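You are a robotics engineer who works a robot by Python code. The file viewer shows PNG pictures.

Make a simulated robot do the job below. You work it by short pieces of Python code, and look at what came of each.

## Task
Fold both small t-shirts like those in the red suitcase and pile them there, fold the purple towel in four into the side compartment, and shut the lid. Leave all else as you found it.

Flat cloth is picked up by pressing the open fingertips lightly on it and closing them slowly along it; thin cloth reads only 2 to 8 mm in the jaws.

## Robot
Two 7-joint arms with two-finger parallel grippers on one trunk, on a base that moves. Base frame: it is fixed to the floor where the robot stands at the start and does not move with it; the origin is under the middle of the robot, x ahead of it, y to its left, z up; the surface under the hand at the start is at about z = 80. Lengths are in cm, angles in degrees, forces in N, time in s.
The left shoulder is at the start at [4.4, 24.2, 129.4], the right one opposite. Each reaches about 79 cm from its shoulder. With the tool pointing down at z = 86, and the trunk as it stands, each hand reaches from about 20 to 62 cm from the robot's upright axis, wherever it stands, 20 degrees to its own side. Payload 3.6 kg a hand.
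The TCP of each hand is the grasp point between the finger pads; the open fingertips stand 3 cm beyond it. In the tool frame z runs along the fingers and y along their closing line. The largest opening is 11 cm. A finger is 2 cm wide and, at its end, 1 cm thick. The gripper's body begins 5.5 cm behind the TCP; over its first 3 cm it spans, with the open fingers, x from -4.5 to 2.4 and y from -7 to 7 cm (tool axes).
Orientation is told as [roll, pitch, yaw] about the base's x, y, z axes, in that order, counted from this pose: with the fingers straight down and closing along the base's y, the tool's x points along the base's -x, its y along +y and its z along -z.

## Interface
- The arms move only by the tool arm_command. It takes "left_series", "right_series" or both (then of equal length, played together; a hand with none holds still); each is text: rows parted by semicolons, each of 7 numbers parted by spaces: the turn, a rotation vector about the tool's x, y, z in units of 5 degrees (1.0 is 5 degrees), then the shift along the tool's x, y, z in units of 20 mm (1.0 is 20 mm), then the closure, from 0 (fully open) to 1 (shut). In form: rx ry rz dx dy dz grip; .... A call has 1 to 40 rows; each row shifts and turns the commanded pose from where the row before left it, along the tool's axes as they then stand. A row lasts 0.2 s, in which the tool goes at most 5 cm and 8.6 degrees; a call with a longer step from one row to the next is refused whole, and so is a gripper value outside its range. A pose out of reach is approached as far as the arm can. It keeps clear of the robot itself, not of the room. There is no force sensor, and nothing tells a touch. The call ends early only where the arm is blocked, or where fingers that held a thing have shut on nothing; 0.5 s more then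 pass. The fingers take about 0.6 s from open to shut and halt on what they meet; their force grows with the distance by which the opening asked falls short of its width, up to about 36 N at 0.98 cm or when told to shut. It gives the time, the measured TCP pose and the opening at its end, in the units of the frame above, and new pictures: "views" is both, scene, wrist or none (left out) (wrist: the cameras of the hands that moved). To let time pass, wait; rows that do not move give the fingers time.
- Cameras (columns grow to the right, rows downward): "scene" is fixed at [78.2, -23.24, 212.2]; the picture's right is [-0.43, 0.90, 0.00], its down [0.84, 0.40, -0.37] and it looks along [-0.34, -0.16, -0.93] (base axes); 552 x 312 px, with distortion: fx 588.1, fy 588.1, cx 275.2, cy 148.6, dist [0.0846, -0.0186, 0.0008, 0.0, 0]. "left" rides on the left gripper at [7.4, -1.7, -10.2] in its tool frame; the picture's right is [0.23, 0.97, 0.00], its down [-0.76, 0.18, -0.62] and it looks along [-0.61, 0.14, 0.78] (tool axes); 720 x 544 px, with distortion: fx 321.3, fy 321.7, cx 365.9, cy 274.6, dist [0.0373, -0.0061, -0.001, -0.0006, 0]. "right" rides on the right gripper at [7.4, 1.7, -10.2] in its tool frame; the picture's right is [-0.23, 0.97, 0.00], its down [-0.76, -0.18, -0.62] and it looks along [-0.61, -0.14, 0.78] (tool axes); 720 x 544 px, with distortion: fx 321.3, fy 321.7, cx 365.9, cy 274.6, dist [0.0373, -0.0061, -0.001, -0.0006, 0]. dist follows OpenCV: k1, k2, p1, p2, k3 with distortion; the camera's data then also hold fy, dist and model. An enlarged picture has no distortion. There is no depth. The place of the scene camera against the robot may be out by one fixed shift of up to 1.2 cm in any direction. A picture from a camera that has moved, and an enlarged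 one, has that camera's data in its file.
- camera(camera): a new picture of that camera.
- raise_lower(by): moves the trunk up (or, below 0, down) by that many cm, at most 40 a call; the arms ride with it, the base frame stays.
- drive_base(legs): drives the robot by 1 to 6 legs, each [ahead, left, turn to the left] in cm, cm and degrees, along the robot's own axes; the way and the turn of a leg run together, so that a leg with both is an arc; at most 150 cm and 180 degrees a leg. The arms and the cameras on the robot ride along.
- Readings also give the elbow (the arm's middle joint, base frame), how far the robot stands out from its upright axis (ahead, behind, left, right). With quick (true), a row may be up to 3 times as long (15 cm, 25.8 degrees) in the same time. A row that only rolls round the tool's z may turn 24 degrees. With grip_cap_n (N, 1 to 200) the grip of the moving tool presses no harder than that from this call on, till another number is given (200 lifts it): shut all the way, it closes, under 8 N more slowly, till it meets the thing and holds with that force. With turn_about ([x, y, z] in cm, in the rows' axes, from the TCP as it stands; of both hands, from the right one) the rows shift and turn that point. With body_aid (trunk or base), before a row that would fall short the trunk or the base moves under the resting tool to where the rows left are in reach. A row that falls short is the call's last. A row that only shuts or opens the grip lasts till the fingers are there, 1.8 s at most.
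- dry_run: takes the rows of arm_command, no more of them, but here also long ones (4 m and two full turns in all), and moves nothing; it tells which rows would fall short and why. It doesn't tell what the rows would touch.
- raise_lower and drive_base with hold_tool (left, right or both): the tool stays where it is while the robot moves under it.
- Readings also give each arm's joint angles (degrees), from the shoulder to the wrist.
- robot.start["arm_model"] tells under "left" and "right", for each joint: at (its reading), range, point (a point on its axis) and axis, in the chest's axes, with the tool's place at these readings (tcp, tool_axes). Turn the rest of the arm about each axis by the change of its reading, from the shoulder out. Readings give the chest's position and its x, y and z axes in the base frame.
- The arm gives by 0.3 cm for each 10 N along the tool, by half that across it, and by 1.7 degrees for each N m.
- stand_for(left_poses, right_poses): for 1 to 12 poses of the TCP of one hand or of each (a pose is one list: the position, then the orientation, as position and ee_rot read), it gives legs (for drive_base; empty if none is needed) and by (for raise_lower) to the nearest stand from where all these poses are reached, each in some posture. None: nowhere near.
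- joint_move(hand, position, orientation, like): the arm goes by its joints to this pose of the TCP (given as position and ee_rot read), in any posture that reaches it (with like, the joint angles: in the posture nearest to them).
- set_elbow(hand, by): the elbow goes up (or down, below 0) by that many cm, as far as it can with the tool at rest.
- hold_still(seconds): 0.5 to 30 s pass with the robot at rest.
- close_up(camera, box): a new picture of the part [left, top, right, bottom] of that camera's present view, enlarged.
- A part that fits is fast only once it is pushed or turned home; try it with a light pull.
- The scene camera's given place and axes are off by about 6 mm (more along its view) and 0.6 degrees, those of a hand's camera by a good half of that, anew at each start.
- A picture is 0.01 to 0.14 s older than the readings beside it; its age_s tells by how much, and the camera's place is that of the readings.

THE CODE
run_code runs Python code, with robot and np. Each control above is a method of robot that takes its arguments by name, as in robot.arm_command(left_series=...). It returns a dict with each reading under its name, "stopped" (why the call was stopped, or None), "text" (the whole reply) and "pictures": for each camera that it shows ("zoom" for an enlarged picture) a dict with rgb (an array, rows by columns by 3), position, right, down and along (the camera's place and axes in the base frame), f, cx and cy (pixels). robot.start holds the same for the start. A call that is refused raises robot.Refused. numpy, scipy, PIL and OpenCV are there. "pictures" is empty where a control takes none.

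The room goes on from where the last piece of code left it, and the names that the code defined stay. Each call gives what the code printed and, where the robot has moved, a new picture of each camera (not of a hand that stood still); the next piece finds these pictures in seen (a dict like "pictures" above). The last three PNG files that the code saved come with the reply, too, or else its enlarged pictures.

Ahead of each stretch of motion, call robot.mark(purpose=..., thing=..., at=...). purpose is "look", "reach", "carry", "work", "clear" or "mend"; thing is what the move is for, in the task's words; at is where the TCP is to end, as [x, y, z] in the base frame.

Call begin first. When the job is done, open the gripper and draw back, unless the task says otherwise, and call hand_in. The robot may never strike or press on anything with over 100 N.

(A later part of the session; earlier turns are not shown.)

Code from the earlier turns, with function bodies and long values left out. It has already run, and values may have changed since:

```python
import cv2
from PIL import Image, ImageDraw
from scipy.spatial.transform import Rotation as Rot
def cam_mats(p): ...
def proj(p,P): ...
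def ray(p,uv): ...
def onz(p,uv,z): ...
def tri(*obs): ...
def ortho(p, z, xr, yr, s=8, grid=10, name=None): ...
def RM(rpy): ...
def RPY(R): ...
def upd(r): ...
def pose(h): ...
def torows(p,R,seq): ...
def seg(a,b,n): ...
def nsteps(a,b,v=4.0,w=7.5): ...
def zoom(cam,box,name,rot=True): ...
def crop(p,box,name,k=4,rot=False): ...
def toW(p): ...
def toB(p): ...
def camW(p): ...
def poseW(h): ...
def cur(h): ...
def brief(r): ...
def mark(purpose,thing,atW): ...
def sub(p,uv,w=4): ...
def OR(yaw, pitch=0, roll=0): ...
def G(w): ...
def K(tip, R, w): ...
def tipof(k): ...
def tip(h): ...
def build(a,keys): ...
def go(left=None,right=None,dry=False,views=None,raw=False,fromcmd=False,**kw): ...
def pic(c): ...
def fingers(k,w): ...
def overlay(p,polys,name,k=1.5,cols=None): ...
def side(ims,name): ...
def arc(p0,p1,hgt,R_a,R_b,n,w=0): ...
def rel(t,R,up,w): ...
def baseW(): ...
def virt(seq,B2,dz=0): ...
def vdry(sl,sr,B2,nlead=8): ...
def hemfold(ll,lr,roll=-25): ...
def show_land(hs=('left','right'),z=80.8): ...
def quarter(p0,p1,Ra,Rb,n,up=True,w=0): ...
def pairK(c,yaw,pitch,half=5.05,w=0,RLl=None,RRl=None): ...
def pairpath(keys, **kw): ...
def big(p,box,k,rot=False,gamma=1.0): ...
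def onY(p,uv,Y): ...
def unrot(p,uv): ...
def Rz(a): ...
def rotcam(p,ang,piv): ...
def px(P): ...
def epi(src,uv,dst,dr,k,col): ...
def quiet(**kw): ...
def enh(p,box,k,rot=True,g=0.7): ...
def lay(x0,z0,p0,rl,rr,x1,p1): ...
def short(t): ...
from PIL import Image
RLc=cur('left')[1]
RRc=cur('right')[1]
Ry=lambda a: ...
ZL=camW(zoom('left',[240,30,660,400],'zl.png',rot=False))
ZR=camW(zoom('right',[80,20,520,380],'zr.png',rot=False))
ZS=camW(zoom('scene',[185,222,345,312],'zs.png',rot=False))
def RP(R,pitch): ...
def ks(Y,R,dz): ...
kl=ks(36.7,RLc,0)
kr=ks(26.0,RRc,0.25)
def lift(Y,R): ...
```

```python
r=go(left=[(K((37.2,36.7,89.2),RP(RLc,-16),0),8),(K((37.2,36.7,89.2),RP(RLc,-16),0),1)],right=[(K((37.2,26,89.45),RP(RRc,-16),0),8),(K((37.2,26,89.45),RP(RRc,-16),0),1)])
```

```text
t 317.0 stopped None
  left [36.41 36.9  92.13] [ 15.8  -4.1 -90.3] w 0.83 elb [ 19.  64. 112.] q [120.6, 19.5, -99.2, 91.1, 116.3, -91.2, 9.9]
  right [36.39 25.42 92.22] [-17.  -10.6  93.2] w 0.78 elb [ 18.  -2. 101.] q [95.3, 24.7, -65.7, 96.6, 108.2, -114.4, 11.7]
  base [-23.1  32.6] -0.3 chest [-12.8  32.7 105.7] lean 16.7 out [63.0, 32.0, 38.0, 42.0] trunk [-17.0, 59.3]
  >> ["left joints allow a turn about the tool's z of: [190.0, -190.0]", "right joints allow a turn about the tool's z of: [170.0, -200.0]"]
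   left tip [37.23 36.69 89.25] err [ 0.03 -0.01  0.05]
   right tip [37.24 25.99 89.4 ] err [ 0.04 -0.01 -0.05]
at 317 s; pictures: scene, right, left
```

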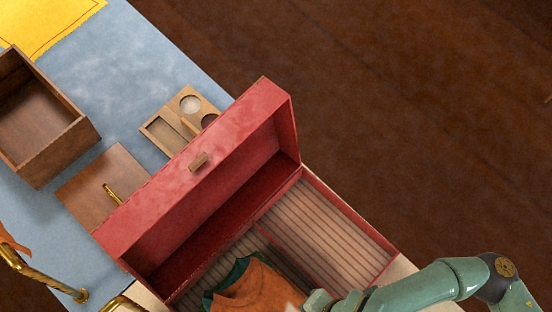

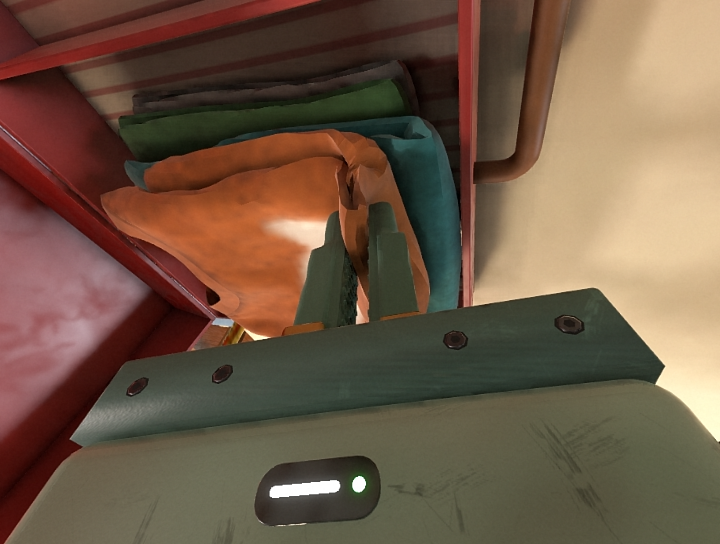

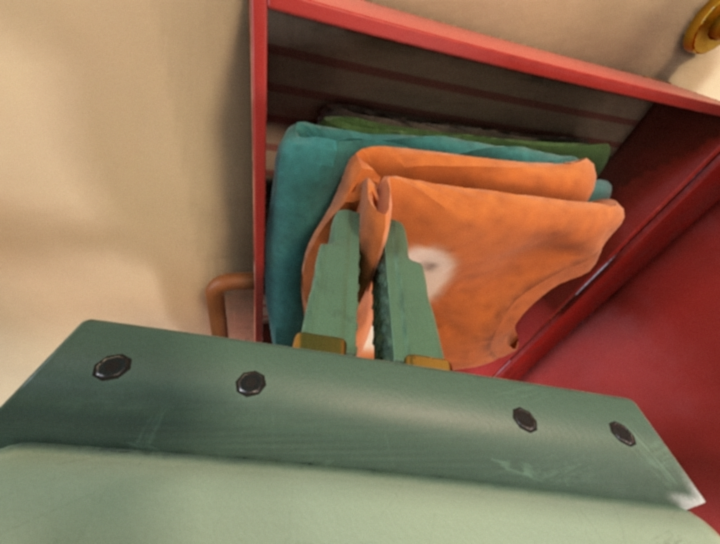

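```python
ZL=camW(zoom('left',[270,120,470,370],'zl.png',rot=False));ZR=camW(zoom('right',[270,100,470,340],'zr.png',rot=False))
Ln=pic('left');Rn=pic('right')
print('dot',onz(Ln,(430,266),89.3).round(1))
print('collar',onz(Ln,(620,208),88.5).round(1),onz(Rn,(103,197),88.5).round(1),'neck',tri((Ln,(518,338)),(Rn,(120,232))))
print('hem',onz(Ln,(590,160),87.5).round(1),onz(Rn,(152,166),87.5).round(1))
print('bulge',onz(Ln,(302,290),88.3).round(1),onz(Rn,(428,280),88.3).round(1))
```

```text
dot [41.6 34.3 89.3]
collar [53.3 38.5 88.5] [53.8 24.6 88.5] neck (array([53.28, 26.39, 89.6 ]), [0.05, 0.05])
hem [49.7 40.6 87.5] [49.5 23.4 87.5]
bulge [34.8 31.4 88.3] [34.8 31.4 88.3]
at 319 s; pictures: zl.png, zr.png
```

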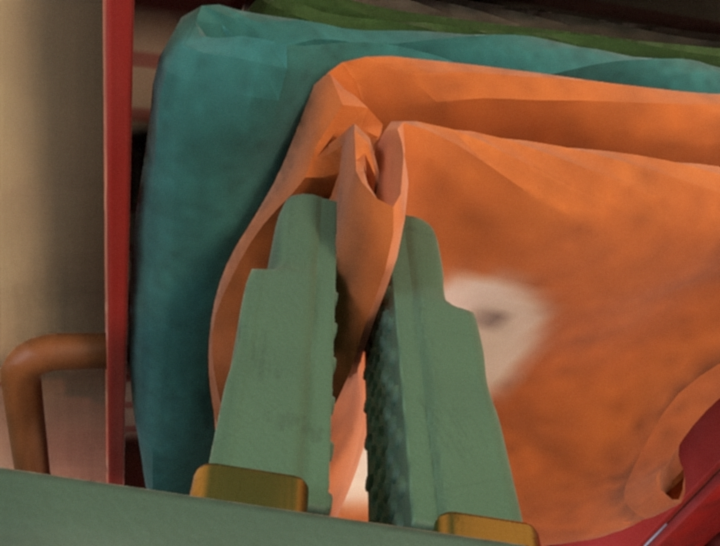

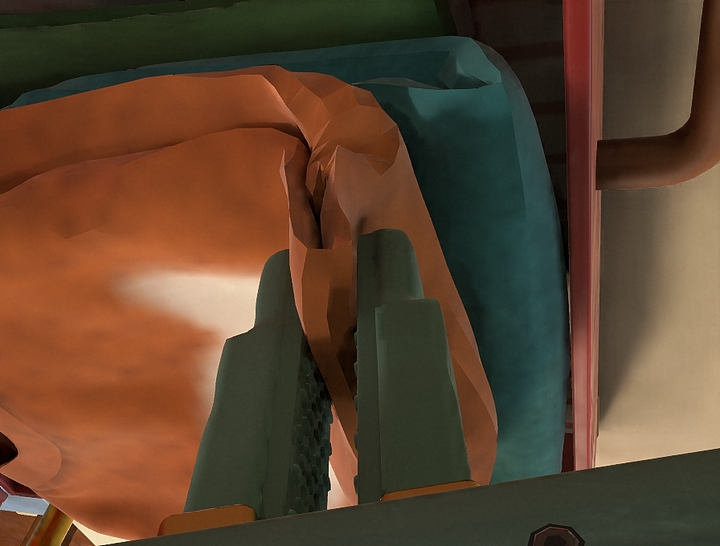

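```python
def lift(Y,R):
    out=[]
    for x,z,p,n in [(37.3,92.5,-18,2),(39.0,97.5,-26,3),(42.5,102.0,-35,3),(48.0,106.0,-44,3),(55.0,107.6,-50,5)]:
        out.append((K((x,Y,z),RP(R,p),0),n))
    return out
mark('mend','orange t-shirt',(55,31.5,107.6))
r=go(left=lift(36.7,RLc),right=lift(26.0,RRc))
```

```text
t 323.2 stopped None
  left [ 52.62  36.85 109.63] [ 50.2  -2.9 -92.5] w 0.82 elb [ 19.  59. 116.] q [125.9, 9.1, -90.9, 60.3, 90.2, -79.9, -11.5]
  right [ 52.64  25.47 109.42] [-51.1  -6.9  98.4] w 0.78 elb [ 20.   4. 107.] q [107.0, 11.5, -55.6, 66.2, 74.2, -92.8, -22.3]
  base [-23.1  32.6] -0.3 chest [-12.7  32.7 105.7] lean 16.7 out [79.0, 32.0, 33.0, 36.0] trunk [-17.0, 59.3]
  >> ["left joints allow a turn about the tool's z of: [160.0, -180.0]", "right joints allow a turn about the tool's z of: [220.0, -150.0]"]
   left tip [ 54.92  36.65 107.71] err [-0.08 -0.05  0.11]
   right tip [ 54.92  26.03 107.55] err [-0.08  0.03 -0.05]
at 323 s; pictures: scene, right, left
```

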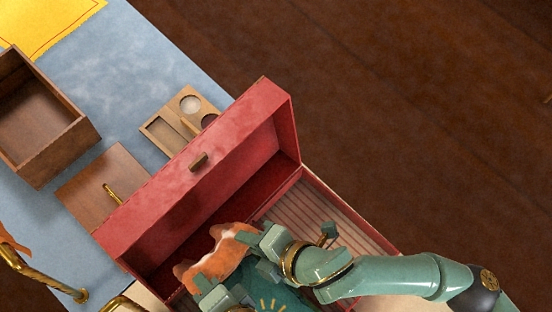

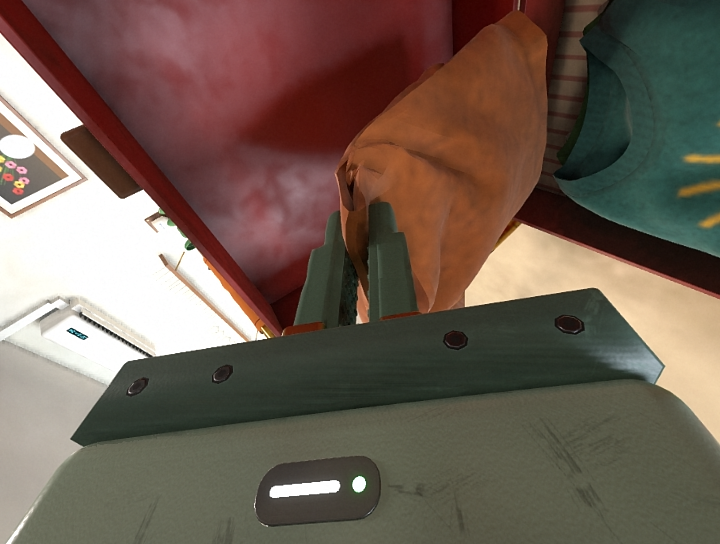

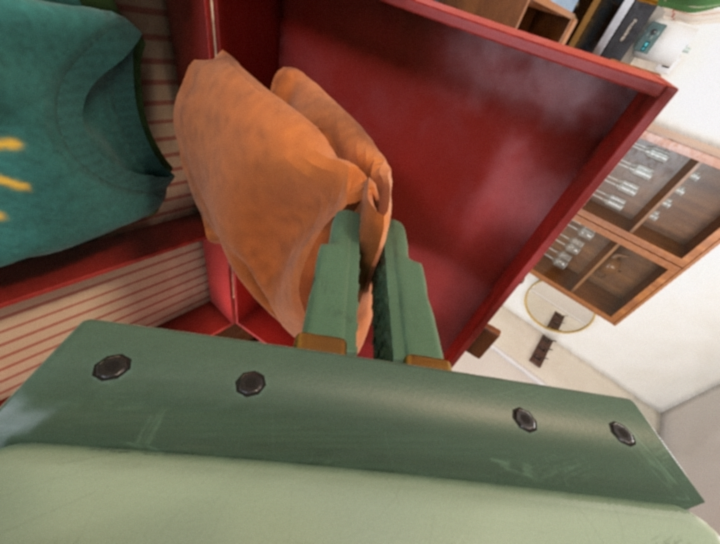

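```python
Ln=pic('left');Rn=pic('right')
ZL=camW(zoom('left',[130,20,430,380],'zl.png',rot=False));ZR=camW(zoom('right',[310,0,610,330],'zr.png',rot=False))
print('hem R',tri((Ln,(210,240)),(Rn,(517,12))))
print('hem L',tri((Ln,(222,52)),(Rn,(518,220))))
for uv in [(222,52),(192,62),(285,68)]: print('L',[onY(Ln,uv,y).round(1) for y in (40,39,38)])
for uv in [(517,12),(546,38),(442,63)]: print('R',[onY(Rn,uv,y).round(1) for y in (23,24,25)])
print('teal neck',tri((Ln,(172,176)),(Rn,(583,38))),tri((Ln,(143,35)),(Rn,(555,175))))
ZS=camW(zoom('scene',[150,200,340,312],'zs.png',rot=False))
```

```text
hem R (array([57.26, 23.25, 90.7 ]), [0.95, 0.95])
hem L (array([56.88, 39.  , 91.25]), [1.02, 1.02])
L [array([55.6, 40. , 95.3]), array([58. , 39. , 91.4]), array([60.3, 38. , 87.6])]
L [array([52.9, 40. , 97.2]), array([54.7, 39. , 93.7]), array([56.6, 38. , 90.2])]
L [array([58.1, 40. , 97.5]), array([61., 39., 94.]), array([63.9, 38. , 90.6])]
R [array([57.7, 23. , 91.8]), array([59.6, 24. , 88.5]), array([61.6, 25. , 85.3])]
R [array([54. , 23. , 95.2]), array([55.4, 24. , 92.4]), array([56.8, 25. , 89.7])]
R [array([57.6, 23. , 98.6]), array([59.5, 24. , 96.3]), array([61.5, 25. , 94. ])]
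teal neck (array([56.69, 26.86, 84.3 ]), [0.13, 0.13]) (array([56.21, 37.88, 84.6 ]), [0.02, 0.02])
at 325 s; pictures: zl.png, zr.png, zs.png
```

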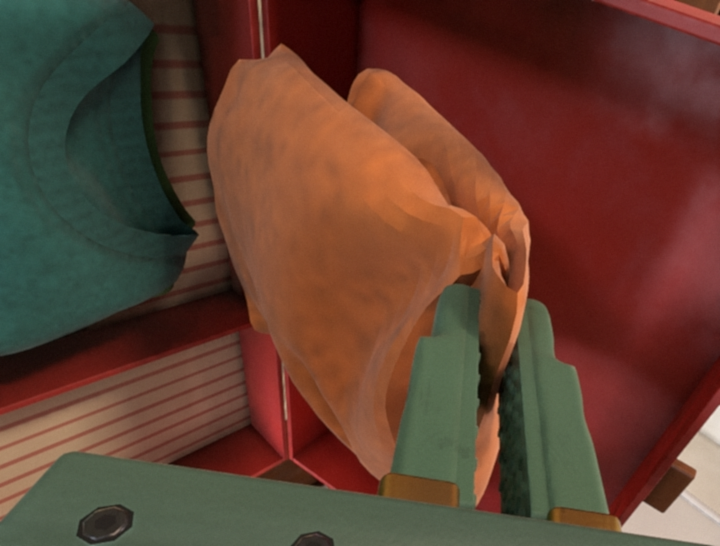

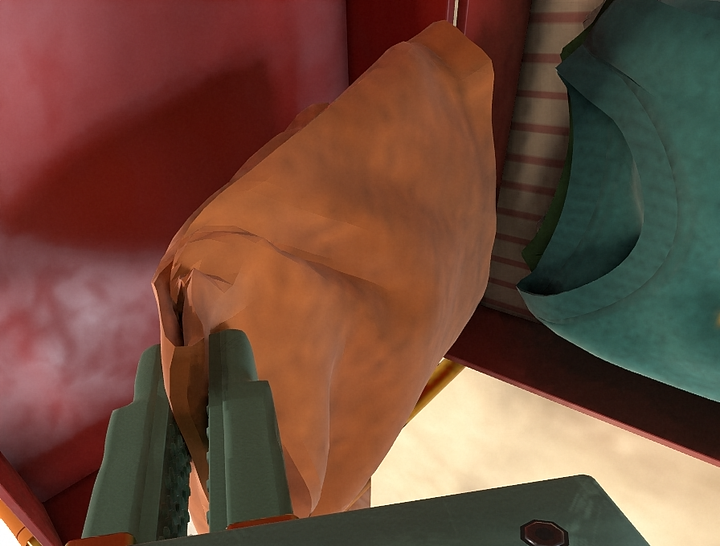

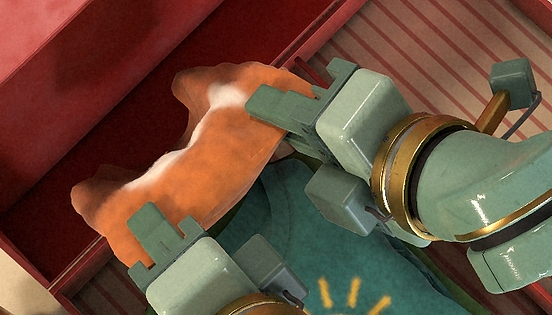

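```python
P1=[(55.4,104,-50,2),(55.3,101.2,-50,2),(52.6,100.0,-50,2),(48.5,98.0,-50,3)]
P2=[(44.8,95.5,-51,3),(41.6,92.8,-52,3),(39.4,90.5,-53,2),(38.6,89.4,-54,2)]
def mk(P,Y,R,w=0,dz=0): return [(K((x,Y,z+dz),RP(R,p),w),n) for x,z,p,n in P]
P3=[(38.4,89.5,-54,3),(33,93,-48,3),(31,99,-35,3)]
print(quiet(left=mk(P1+P2,36.7,RLc)+mk(P3,36.7,RLc,2.6),right=mk(P1+P2,26,RRc)+mk(P3,26,RRc,2.6)))
```

```text
every row is in reach
at 325 s; pictures: scene
```

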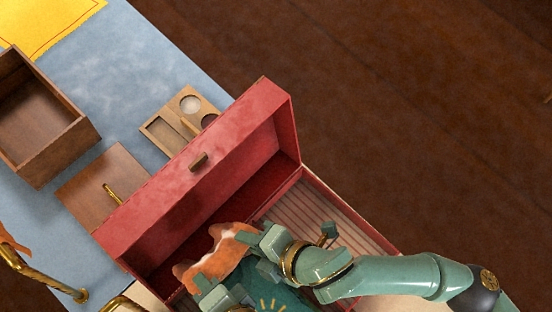

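```python
mark('mend','orange t-shirt',(38.6,31.5,89.4))
r=go(left=mk(P1,36.7,RLc),right=mk(P1,26,RRc))
ZS=camW(zoom('scene',[165,212,345,312],'zs.png',rot=False))
```

```text
t 327.1 stopped None
  left [46.21 36.96 99.86] [ 50.5  -3.2 -92.4] w 0.82 elb [ 19.  64. 113.] q [122.1, 19.2, -98.2, 89.7, 79.2, -81.1, 12.6]
  right [46.25 25.4  99.88] [-51.1  -7.1  98.5] w 0.78 elb [ 18.  -1. 100.] q [93.4, 21.8, -59.1, 93.9, 69.2, -96.7, -6.2]
  base [-23.1  32.6] -0.3 chest [-12.7  32.7 105.6] lean 16.8 out [73.0, 32.0, 38.0, 41.0] trunk [-17.0, 59.3]
  >> ["left joints allow a turn about the tool's z of: [180.0, -160.0]", "right joints allow a turn about the tool's z of: [220.0, -170.0]"]
   left tip [48.52 36.76 97.95] err [ 0.02  0.06 -0.05]
   right tip [48.53 25.98 98.01] err [ 0.03 -0.02  0.01]
at 327 s; pictures: scene, right, left, zs.png
```

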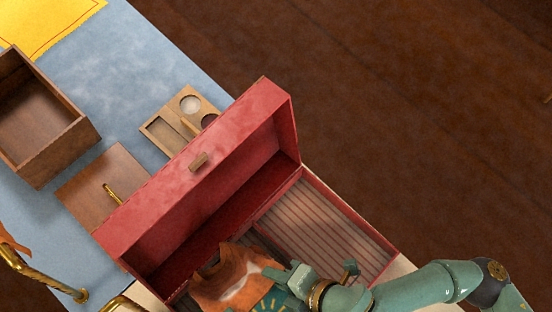

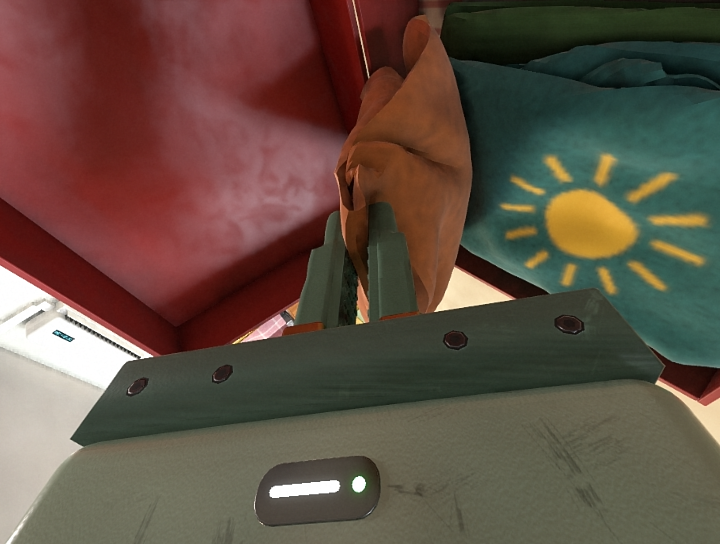

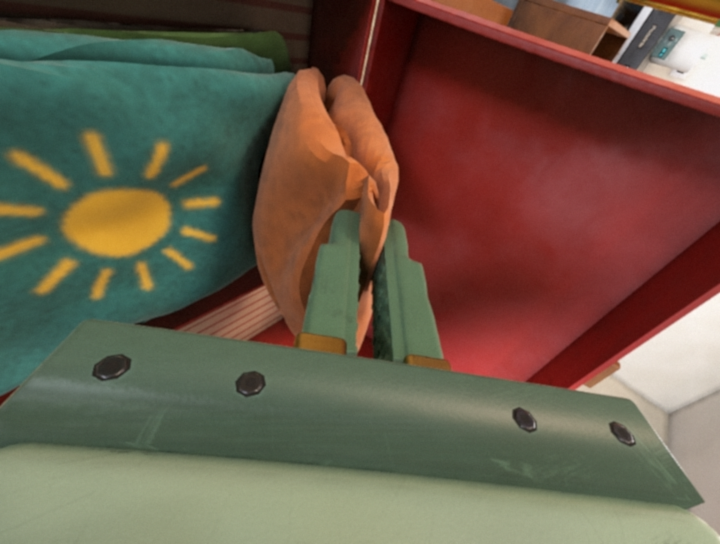

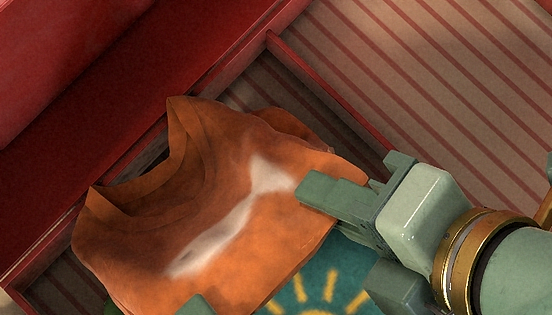

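```python
r=go(left=mk(P2,36.7,RLc),right=mk(P2,26,RRc))
ZS=camW(zoom('scene',[185,222,345,312],'zs.png',rot=False))
ortho(ZS,87,(38,63),(16,45),24,2,'o.png')
```

```text
t 329.9 stopped None
  left [36.11 36.81 91.23] [ 54.   -2.9 -92.9] w 0.82 elb [ 19.  66. 110.] q [117.6, 22.5, -106.8, 116.2, 66.3, -94.0, 43.0]
  right [36.24 25.49 91.16] [-54.9  -6.6  98.9] w 0.78 elb [15. -5. 93.] q [79.1, 30.0, -65.6, 120.7, 55.4, -102.7, 11.8]
  base [-23.1  32.6] -0.3 chest [-12.7  32.7 105.7] lean 16.7 out [63.0, 32.0, 40.0, 44.0] trunk [-17.0, 59.3]
  >> ["left joints allow a turn about the tool's z of: [240.0, -210.0]", "right joints allow a turn about the tool's z of: [200.0, -240.0]"]
   left tip [38.53 36.6  89.47] err [-0.07 -0.1   0.07]
   right tip [38.64 26.07 89.45] err [0.04 0.07 0.05]
at 330 s; pictures: scene, right, left, zs.png, o.png
```

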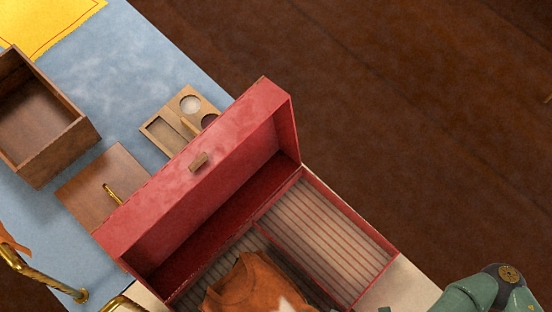

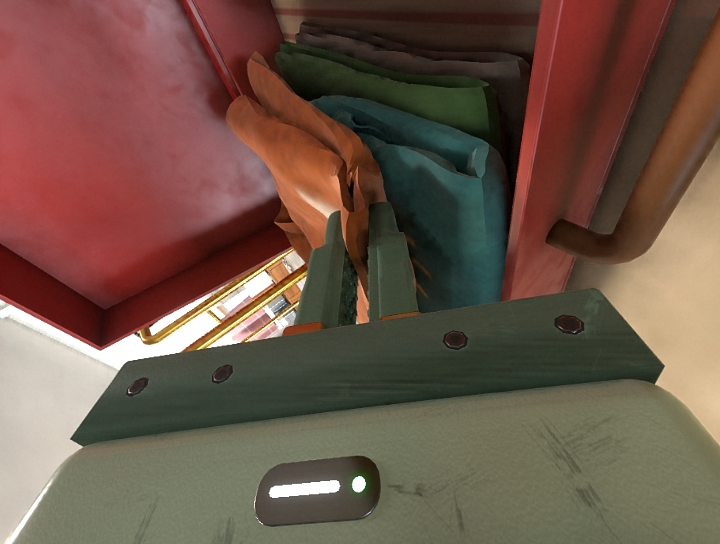

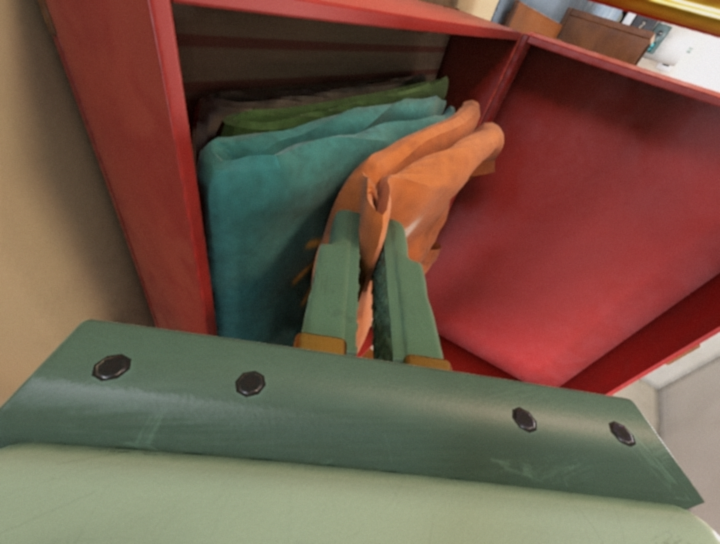

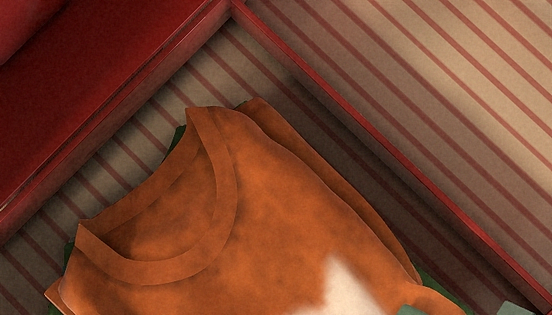

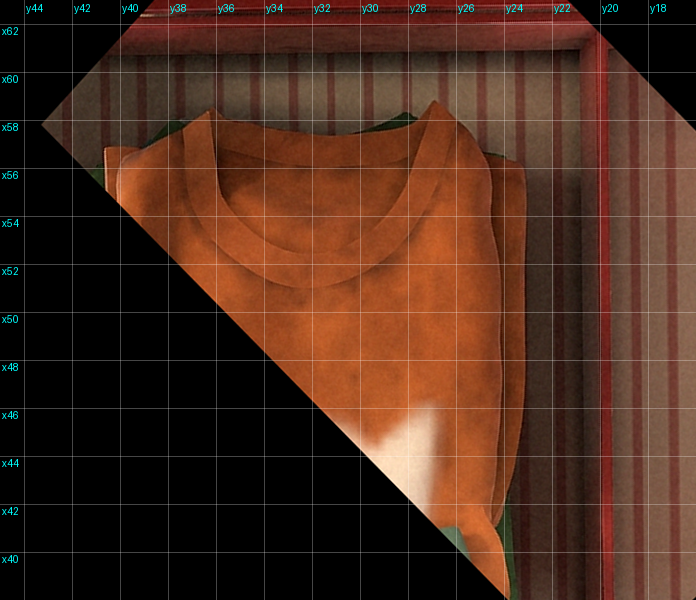

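```python
def rel(Y,R,dz): return [(K((38.4,Y,89.6+dz),RP(R,-54),2.6),3),(K((34.2,Y,90.2+dz),RP(R,-52),2.8),4),(K((32,Y,93.5),RP(R,-45),3),2),(K((31.5,Y,100),RP(R,-32),3),3)]
print(quiet(left=rel(36.7,RLc,0),right=rel(26,RRc,0.2)))
mark('clear','orange t-shirt',(31.5,31.5,100))
r=go(left=rel(36.7,RLc,0),right=rel(26,RRc,0.2))
ZL=camW(zoom('left',[230,40,560,330],'zl.png',rot=False));ZR=camW(zoom('right',[180,10,510,300],'zr.png',rot=False))
```

```text
every row is in reach
t 332.9 stopped None
  left [ 29.94  36.94 102.58] [ 32.1  -3.8 -91.3] w 2.9 elb [ 16.  67. 119.] q [133.9, 24.4, -93.8, 112.5, 114.2, -99.3, 30.1]
  right [ 29.89  25.3  102.45] [-33.2  -9.4  95.9] w 2.93 elb [ 18.  -4. 105.] q [103.4, 27.9, -60.2, 118.2, 113.6, -127.6, 33.0]
  base [-23.1  32.6] -0.3 chest [-12.7  32.7 105.7] lean 16.7 out [57.0, 32.0, 40.0, 44.0] trunk [-17.0, 59.3]
  >> ["left joints allow a turn about the tool's z of: [230.0, -160.0]", "right joints allow a turn about the tool's z of: [150.0, -220.0]"]
   left tip [ 31.53  36.74 100.04] err [0.03 0.04 0.04]
   right tip [31.48 25.88 99.97] err [-0.02 -0.12 -0.03]
at 333 s; pictures: scene, right, left, zl.png, zr.png
```

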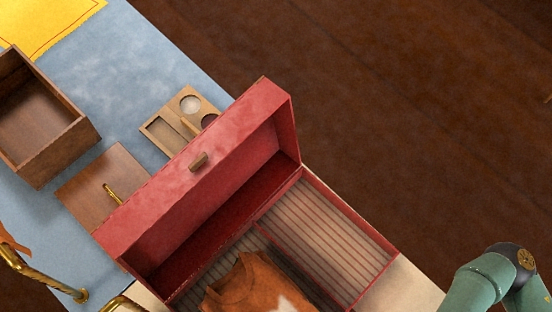

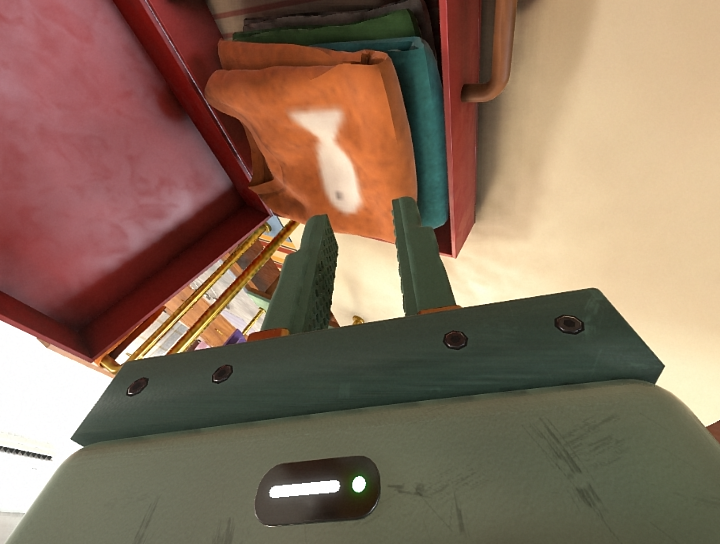

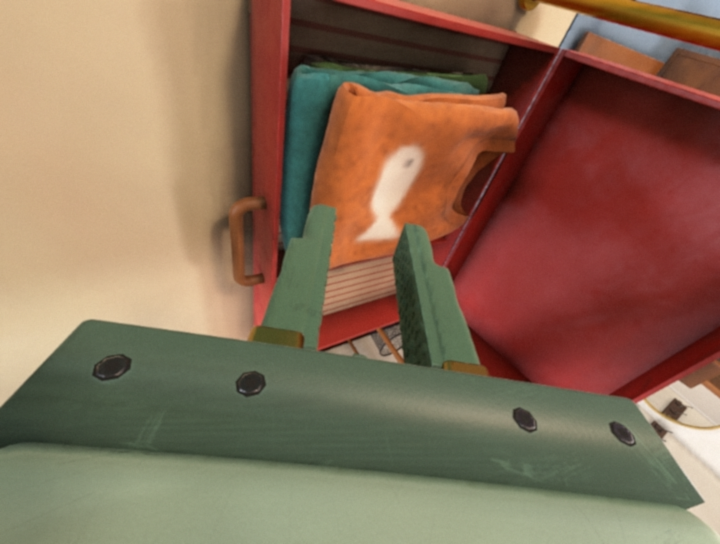

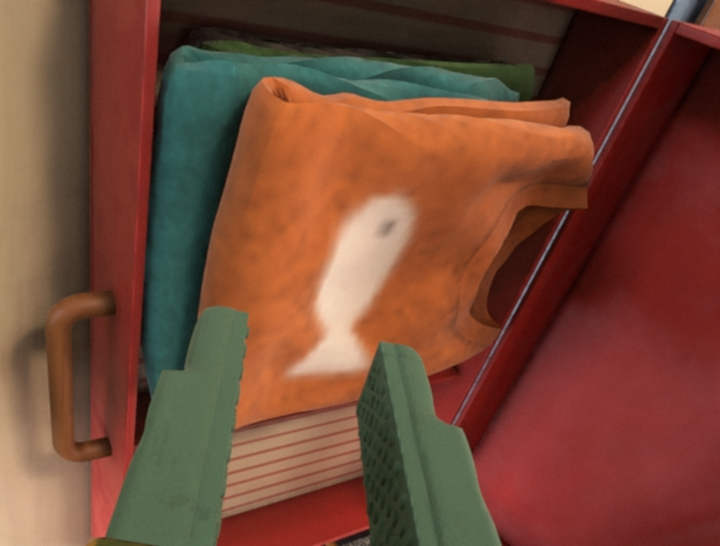

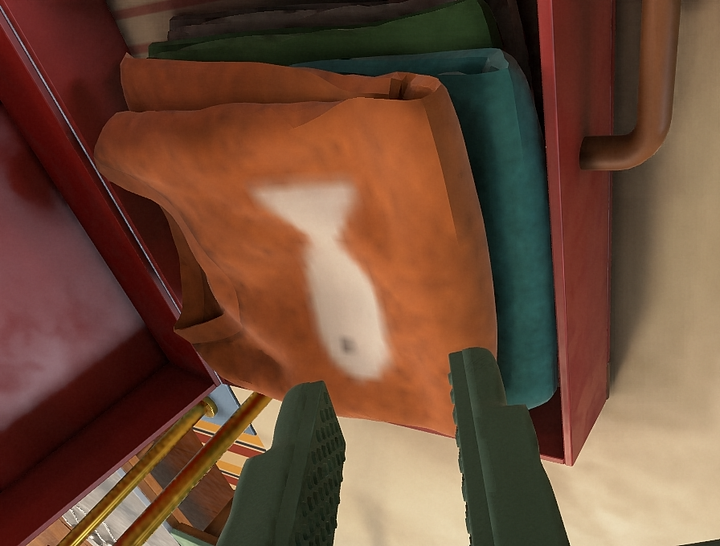

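```python
names=['Lw2','LwT','RwT','LwT2','RwT2','LwP','RwP','LwQ','RwQ','RwN','RwK','RwM']
ims=[]
for n in names:
    p=globals()[n]; print(n,p['position'].round(1),p['along'].round(2),p['rgb'].shape,proj(p,np.array([[61,54,115],[61,78,115],[61,54,98],[61,78,98]])).round(0).tolist())
    im=Image.fromarray(p['rgb']).resize((360,272));ImageDraw.Draw(im).text((3,3),n,fill=(255,255,0));ims.append(im)
o=Image.new('RGB',(1440,816))
for i,im in enumerate(ims):o.paste(im,((i%4)*360,(i//4)*272))
o.save('m.png')
```

```text
Lw2 [ -7.2  69.3 129.1] [ 0.91 -0.15 -0.38] (544, 720, 3) [[340.0, 333.0], [453.0, 343.0], [350.0, 262.0], [454.0, 268.0]]
LwT [ 21.9  97.8 124.9] [ 0.39 -0.66 -0.64] (544, 720, 3) [[509.0, 416.0], [631.0, 321.0], [455.0, 328.0], [527.0, 225.0]]
RwT [ 22.2  69.7 124.4] [ 0.36  0.74 -0.57] (544, 720, 3) [[-10000.0, -10000.0], [-49.0, 201.0], [-10000.0, -10000.0], [117.0, 99.0]]
LwT2 [ 20.4  99.3 125. ] [ 0.48 -0.66 -0.58] (544, 720, 3) [[481.0, 389.0], [576.0, 295.0], [426.0, 313.0], [484.0, 214.0]]
RwT2 [ 21.1  71.4 124.6] [ 0.43  0.74 -0.51] (544, 720, 3) [[-10000.0, -10000.0], [-2.0, 139.0], [-10000.0, -10000.0], [157.0, 56.0]]
LwP [ 18.8  96.6 132.5] [ 0.4  -0.76 -0.51] (544, 720, 3) [[482.0, 318.0], [597.0, 227.0], [445.0, 246.0], [525.0, 142.0]]
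RwP [ 18.8  43.3 134.3] [ 0.4   0.72 -0.57] (544, 720, 3) [[86.0, 183.0], [223.0, 307.0], [182.0, 107.0], [271.0, 234.0]]
LwQ [ 18.8  96.7 132.5] [ 0.4  -0.77 -0.51] (544, 720, 3) [[483.0, 318.0], [598.0, 228.0], [446.0, 245.0], [527.0, 142.0]]
RwQ [ 18.8  43.2 134.3] [ 0.4   0.72 -0.57] (544, 720, 3) [[86.0, 181.0], [223.0, 306.0], [182.0, 106.0], [270.0, 234.0]]
RwN [ -2.3  55.2 103.4] [0.84 0.38 0.39] (544, 720, 3) [[201.0, 249.0], [323.0, 209.0], [153.0, 147.0], [297.0, 119.0]]
RwK [ 9.1 37.6 97.2] [0.46 0.85 0.27] (544, 720, 3) [[91.0, 390.0], [235.0, 310.0], [25.0, 264.0], [205.0, 224.0]]
RwM [ 7.6 38.7 98.2] [0.46 0.85 0.26] (544, 720, 3) [[72.0, 388.0], [224.0, 308.0], [3.0, 260.0], [192.0, 221.0]]
at 333 s; pictures: m.png
```

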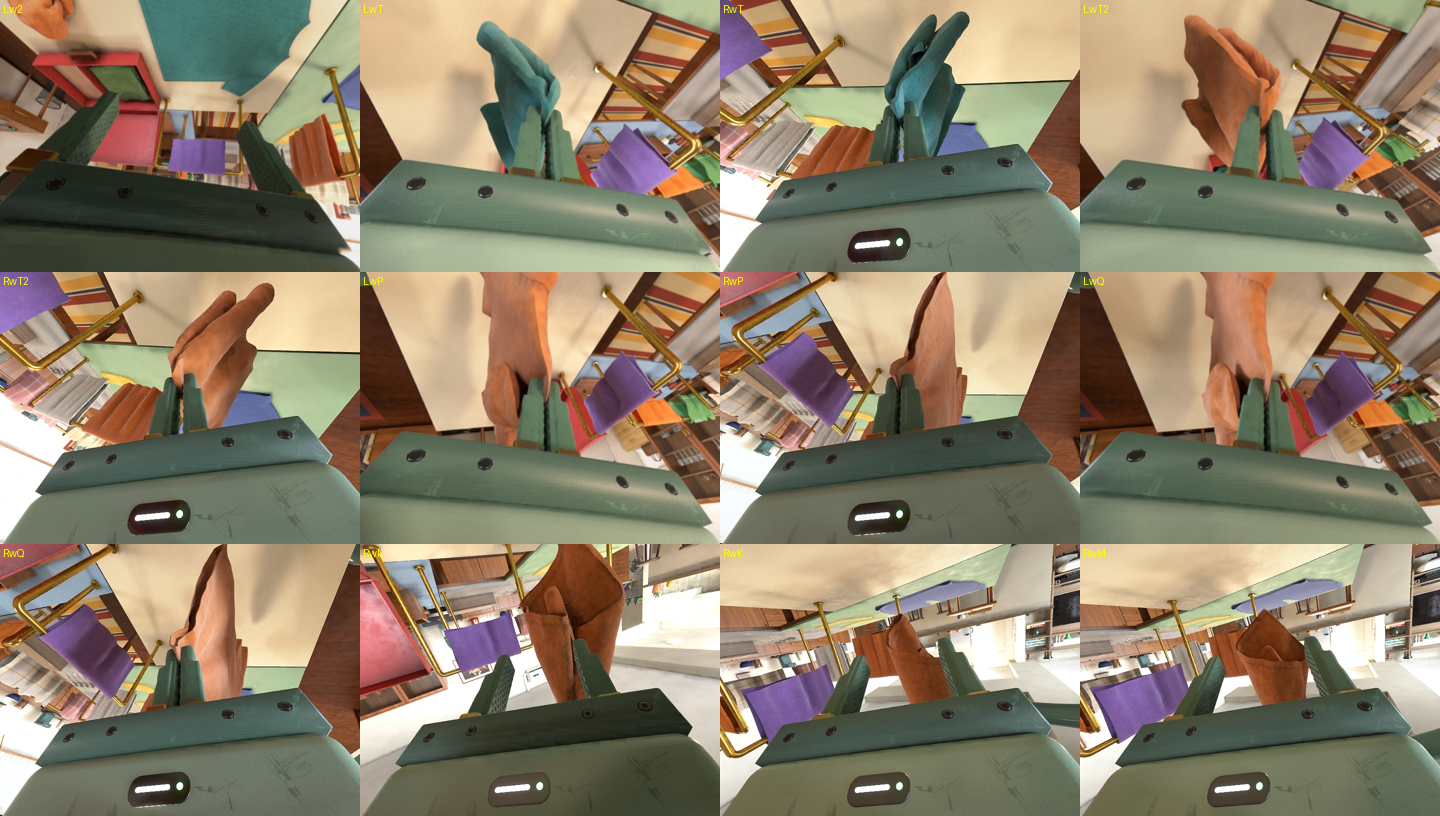

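```python
def orthoX(p,X,yr,zr,s=8,grid=5,lab=''):
    zs=np.arange(zr[1],zr[0],-1/s); ys=np.arange(yr[1],yr[0],-1/s)
    Z,Y=np.meshgrid(zs,ys,indexing='ij')
    uv=proj(p,np.c_[np.full(Z.size,X),Y.ravel(),Z.ravel()]).astype(np.float32)
    im=cv2.remap(p['rgb'],uv[:,0].reshape(Z.shape),uv[:,1].reshape(Z.shape),cv2.INTER_CUBIC)
    im=Image.fromarray(im);dr=ImageDraw.Draw(im,'RGBA')
    for z in np.arange(np.ceil(zr[0]/grid)*grid,zr[1]+.01,grid):
        r=(zr[1]-z)*s;dr.line([(0,r),(im.width,r)],fill=(255,255,255,70));dr.text((2,r+1),f'z{z:.0f}',fill=(0,255,255,255))
    for y in np.arange(np.ceil(yr[0]/grid)*grid,yr[1]+.01,grid):
        c=(yr[1]-y)*s;dr.line([(c,0),(c,im.height)],fill=(255,255,255,70));dr.text((c+2,2),f'y{y:.0f}',fill=(0,255,255,255))
    dr.text((30,im.height-14),lab,fill=(255,255,0,255))
    return im
def grid(ims,nc,name):
    w=max(i.width for i in ims);h=max(i.height for i in ims);o=Image.new('RGB',(w*nc,h*((len(ims)+nc-1)//nc)))
    for k,i in enumerate(ims):o.paste(i,((k%nc)*w,(k//nc)*h))
    o.save(name)
grid([orthoX(globals()[n],60.5,(42,90),(88,122),10,5,n) for n in ['Lw2','LwP','RwP','RwN','LwT2','RwM']],3,'m.png')
```

```text
at 333 s; pictures: m.png
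```

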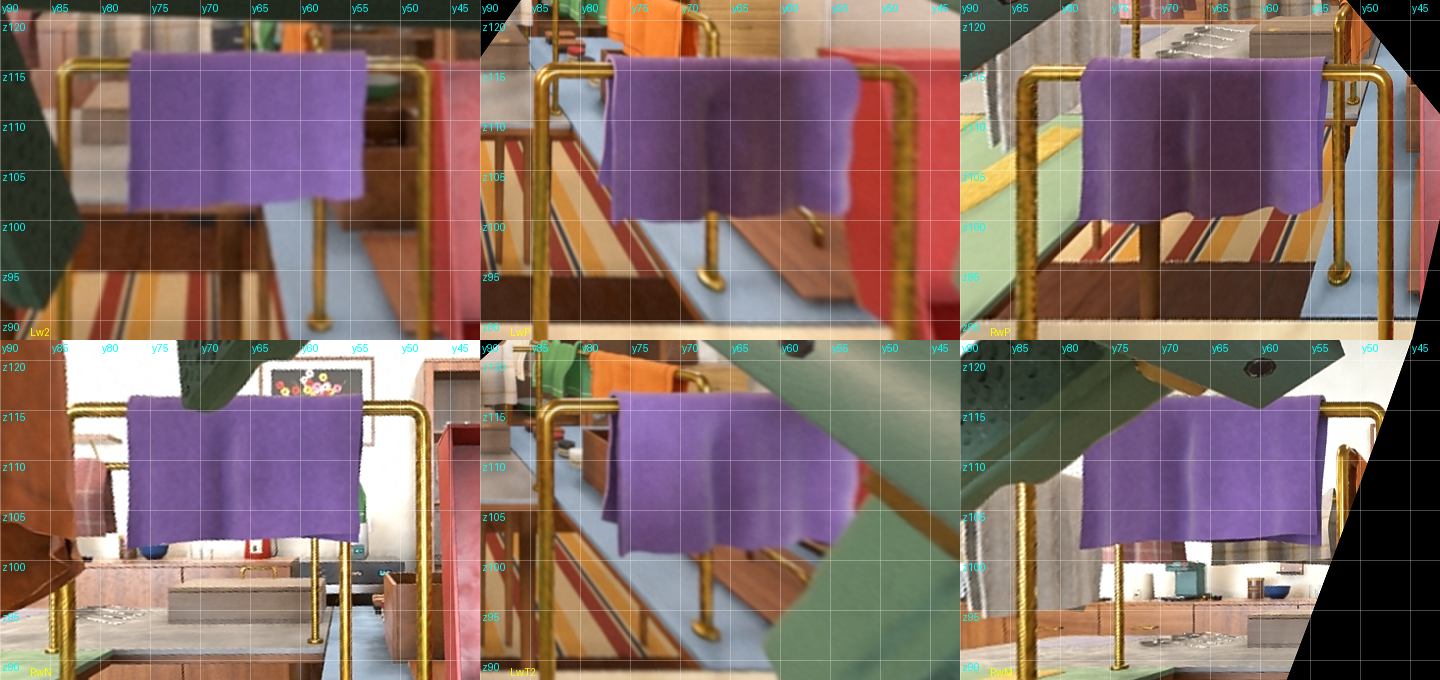

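```python
for pit in (-45,-52,-60):
    sl=[K((61.4,74.8,114.8),OR(-90,pit,-4),4)];sr=[K((61.4,56.2,114.8),OR(90,pit,4),4)]
    vdry(sl,sr,(-22.8,65.5,0),nlead=10)
```

```text
(-22.8, 65.5, 0) 10 rows: left hand would fall short: row 9, 10 (row 9: the arm is stretched; short by 0.4 cm and 0.0 degrees; no clear posture reaches the last pose from here; it does with the base 10.0 cm ahead and 0.0 to the left; it does with the tool turned by [-28.0, 10.0, 2.0] degrees about the base axes; with body_aid the robot looks for a place from which the rows are in reach)
right hand would fall short: row 10 (row 10: the arm is stretched; short by 3.4 cm and 1.0 degrees; no clear posture reaches the last pose from here; it does with the base 10.0 cm ahead and 0.0 to the left; it does with the tool turned by [-28.0, 10.0, -2.0] degrees about the base axes; with body_aid the robot looks for a place from which the rows are in reach)
(-22.8, 65.5, 0) 10 rows: left hand would fall short: row 10 (row 10: the arm is stretched; short by 0.9 cm and 0.0 degrees; no clear posture reaches the last pose from here; it does with the base 10.0 cm ahead and 0.0 to the left; it does with the tool turned by [-28.0, 10.0, 2.0] degrees about the base axes; with body_aid the robot looks for a place from which the rows are in reach)
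right hand would fall short: row 10 (row 10: the arm is stretched; short by 0.7 cm and 0.0 degrees; no clear posture reaches the last pose from here; it does with the base 10.0 cm ahead and 0.0 to the left; it does with the tool turned by [-28.0, 10.0, -2.0] degrees about the base axes; with body_aid the robot looks for a place from which the rows are in reach)
(-22.8, 65.5, 0) 10 rows: every row is in reach
at 333 s; pictures: scene
```

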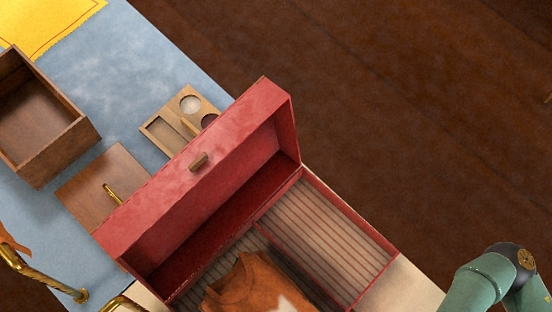

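```python
mark('reach','purple towel',(31.5,65.5,100))
r=upd(robot.drive_base(legs=[[0,32.9,0.3]]));brief(r)
print(baseW(),tip('left'),tip('right'))
S=pic('scene');print(S['position'].round(1))
```

```text
t 335.4 stopped None
  left [ 29.91  70.95 102.56] [ 32.   -3.9 -90.7] w 2.9 elb [ 15. 101. 118.] q [133.9, 24.4, -93.7, 112.5, 114.2, -99.3, 30.0]
  right [ 29.97  59.23 102.46] [-33.3  -9.4  96.6] w 2.93 elb [ 18.  30. 105.] q [103.3, 27.9, -60.2, 118.3, 113.5, -127.5, 33.0]
  base [-22.9  66.3] 0.1 chest [-12.7  66.1 105.7] lean 16.7 out [57.0, 32.0, 40.0, 44.0] trunk [-17.0, 59.3]
[-22.91  66.34   0.1 ] [ 31.5   70.76 100.02] [31.56 59.83 99.99]
[ 34.8  40.3 212.2]
at 335 s; pictures: scene, right, left
```

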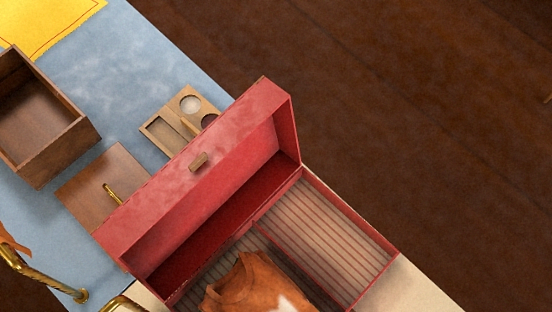

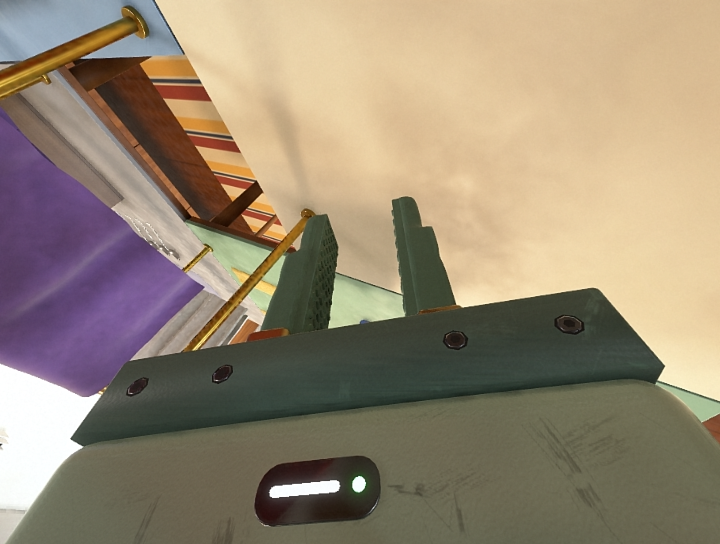

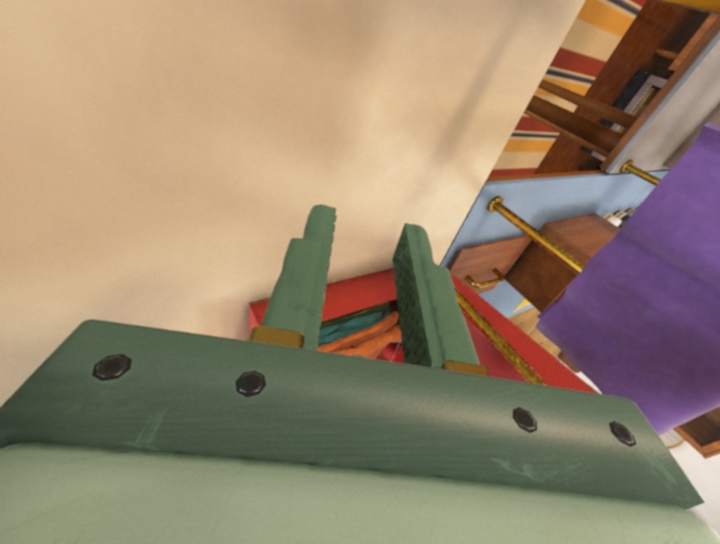

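```python
Rx=lambda a:Rot.from_euler('x',a,degrees=True).as_matrix()
def TL(p): return Ry(p)@OR(-90,0,-5)
def TR(p): return Ry(p)@OR(90,0,6)
kl=[(K((43,73.5,111),TL(-50),4),5),(K((54.6,74.8,118.8),TL(-60),5),5)]
kr=[(K((43,57.5,111),TR(-50),4),5),(K((54.6,56.3,118.8),TR(-60),5),5)]
print(quiet(left=kl+[(K((61.6,74.8,114.7),TL(-60),5),4)],right=kr+[(K((61.6,56.3,114.7),TR(-60),5),4)]))
```

```text
every row is in reach
at 335 s; pictures: scene
```

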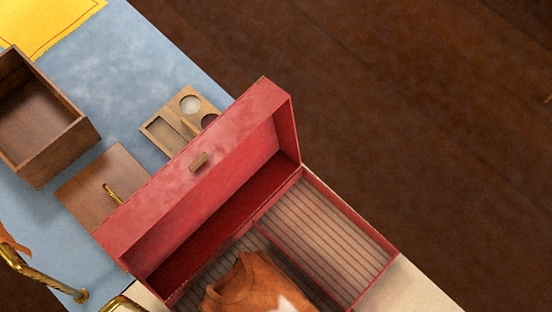

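```python
mark('reach','purple towel',(61,65.5,115))
r=go(left=kl,right=kr)
Ln=pic('left');Rn=pic('right')
print(Ln['position'],Rn['position'])
grid([orthoX(p,X,(42,90),(96,122),14,5,f'{n} {X}') for X in (60,62) for n,p in (('L',Ln),('R',Rn))],2,'m.png')
```

```text
t 338.5 stopped None
  left [ 52.01  75.05 120.27] [ 60.1  -2.5 -94.2] w 4.99 elb [ 17.  96. 118.] q [129.8, 14.6, -80.3, 62.2, 85.3, -82.4, -18.4]
  right [ 51.98  56.   120.26] [-60.2  -3.   95.1] w 5.02 elb [ 20.  39. 111.] q [114.0, 10.4, -47.7, 64.8, 68.4, -100.1, -23.7]
  base [-22.9  66.3] 0.0 chest [-12.7  66.  105.6] lean 16.8 out [80.0, 32.0, 36.0, 36.0] trunk [-17.0, 59.3]
  >> ["left joints allow a turn about the tool's z of: [150.0, -190.0]", "right joints allow a turn about the tool's z of: [230.0, -150.0]"]
   left tip [ 54.6   74.79 118.78] err [-0.   -0.01 -0.02]
   right tip [ 54.57  56.31 118.77] err [-0.03  0.01 -0.03]
[ 42.84  83.32 123.45] [ 42.92  47.7  123.43]
at 339 s; pictures: scene, right, left, m.png
```

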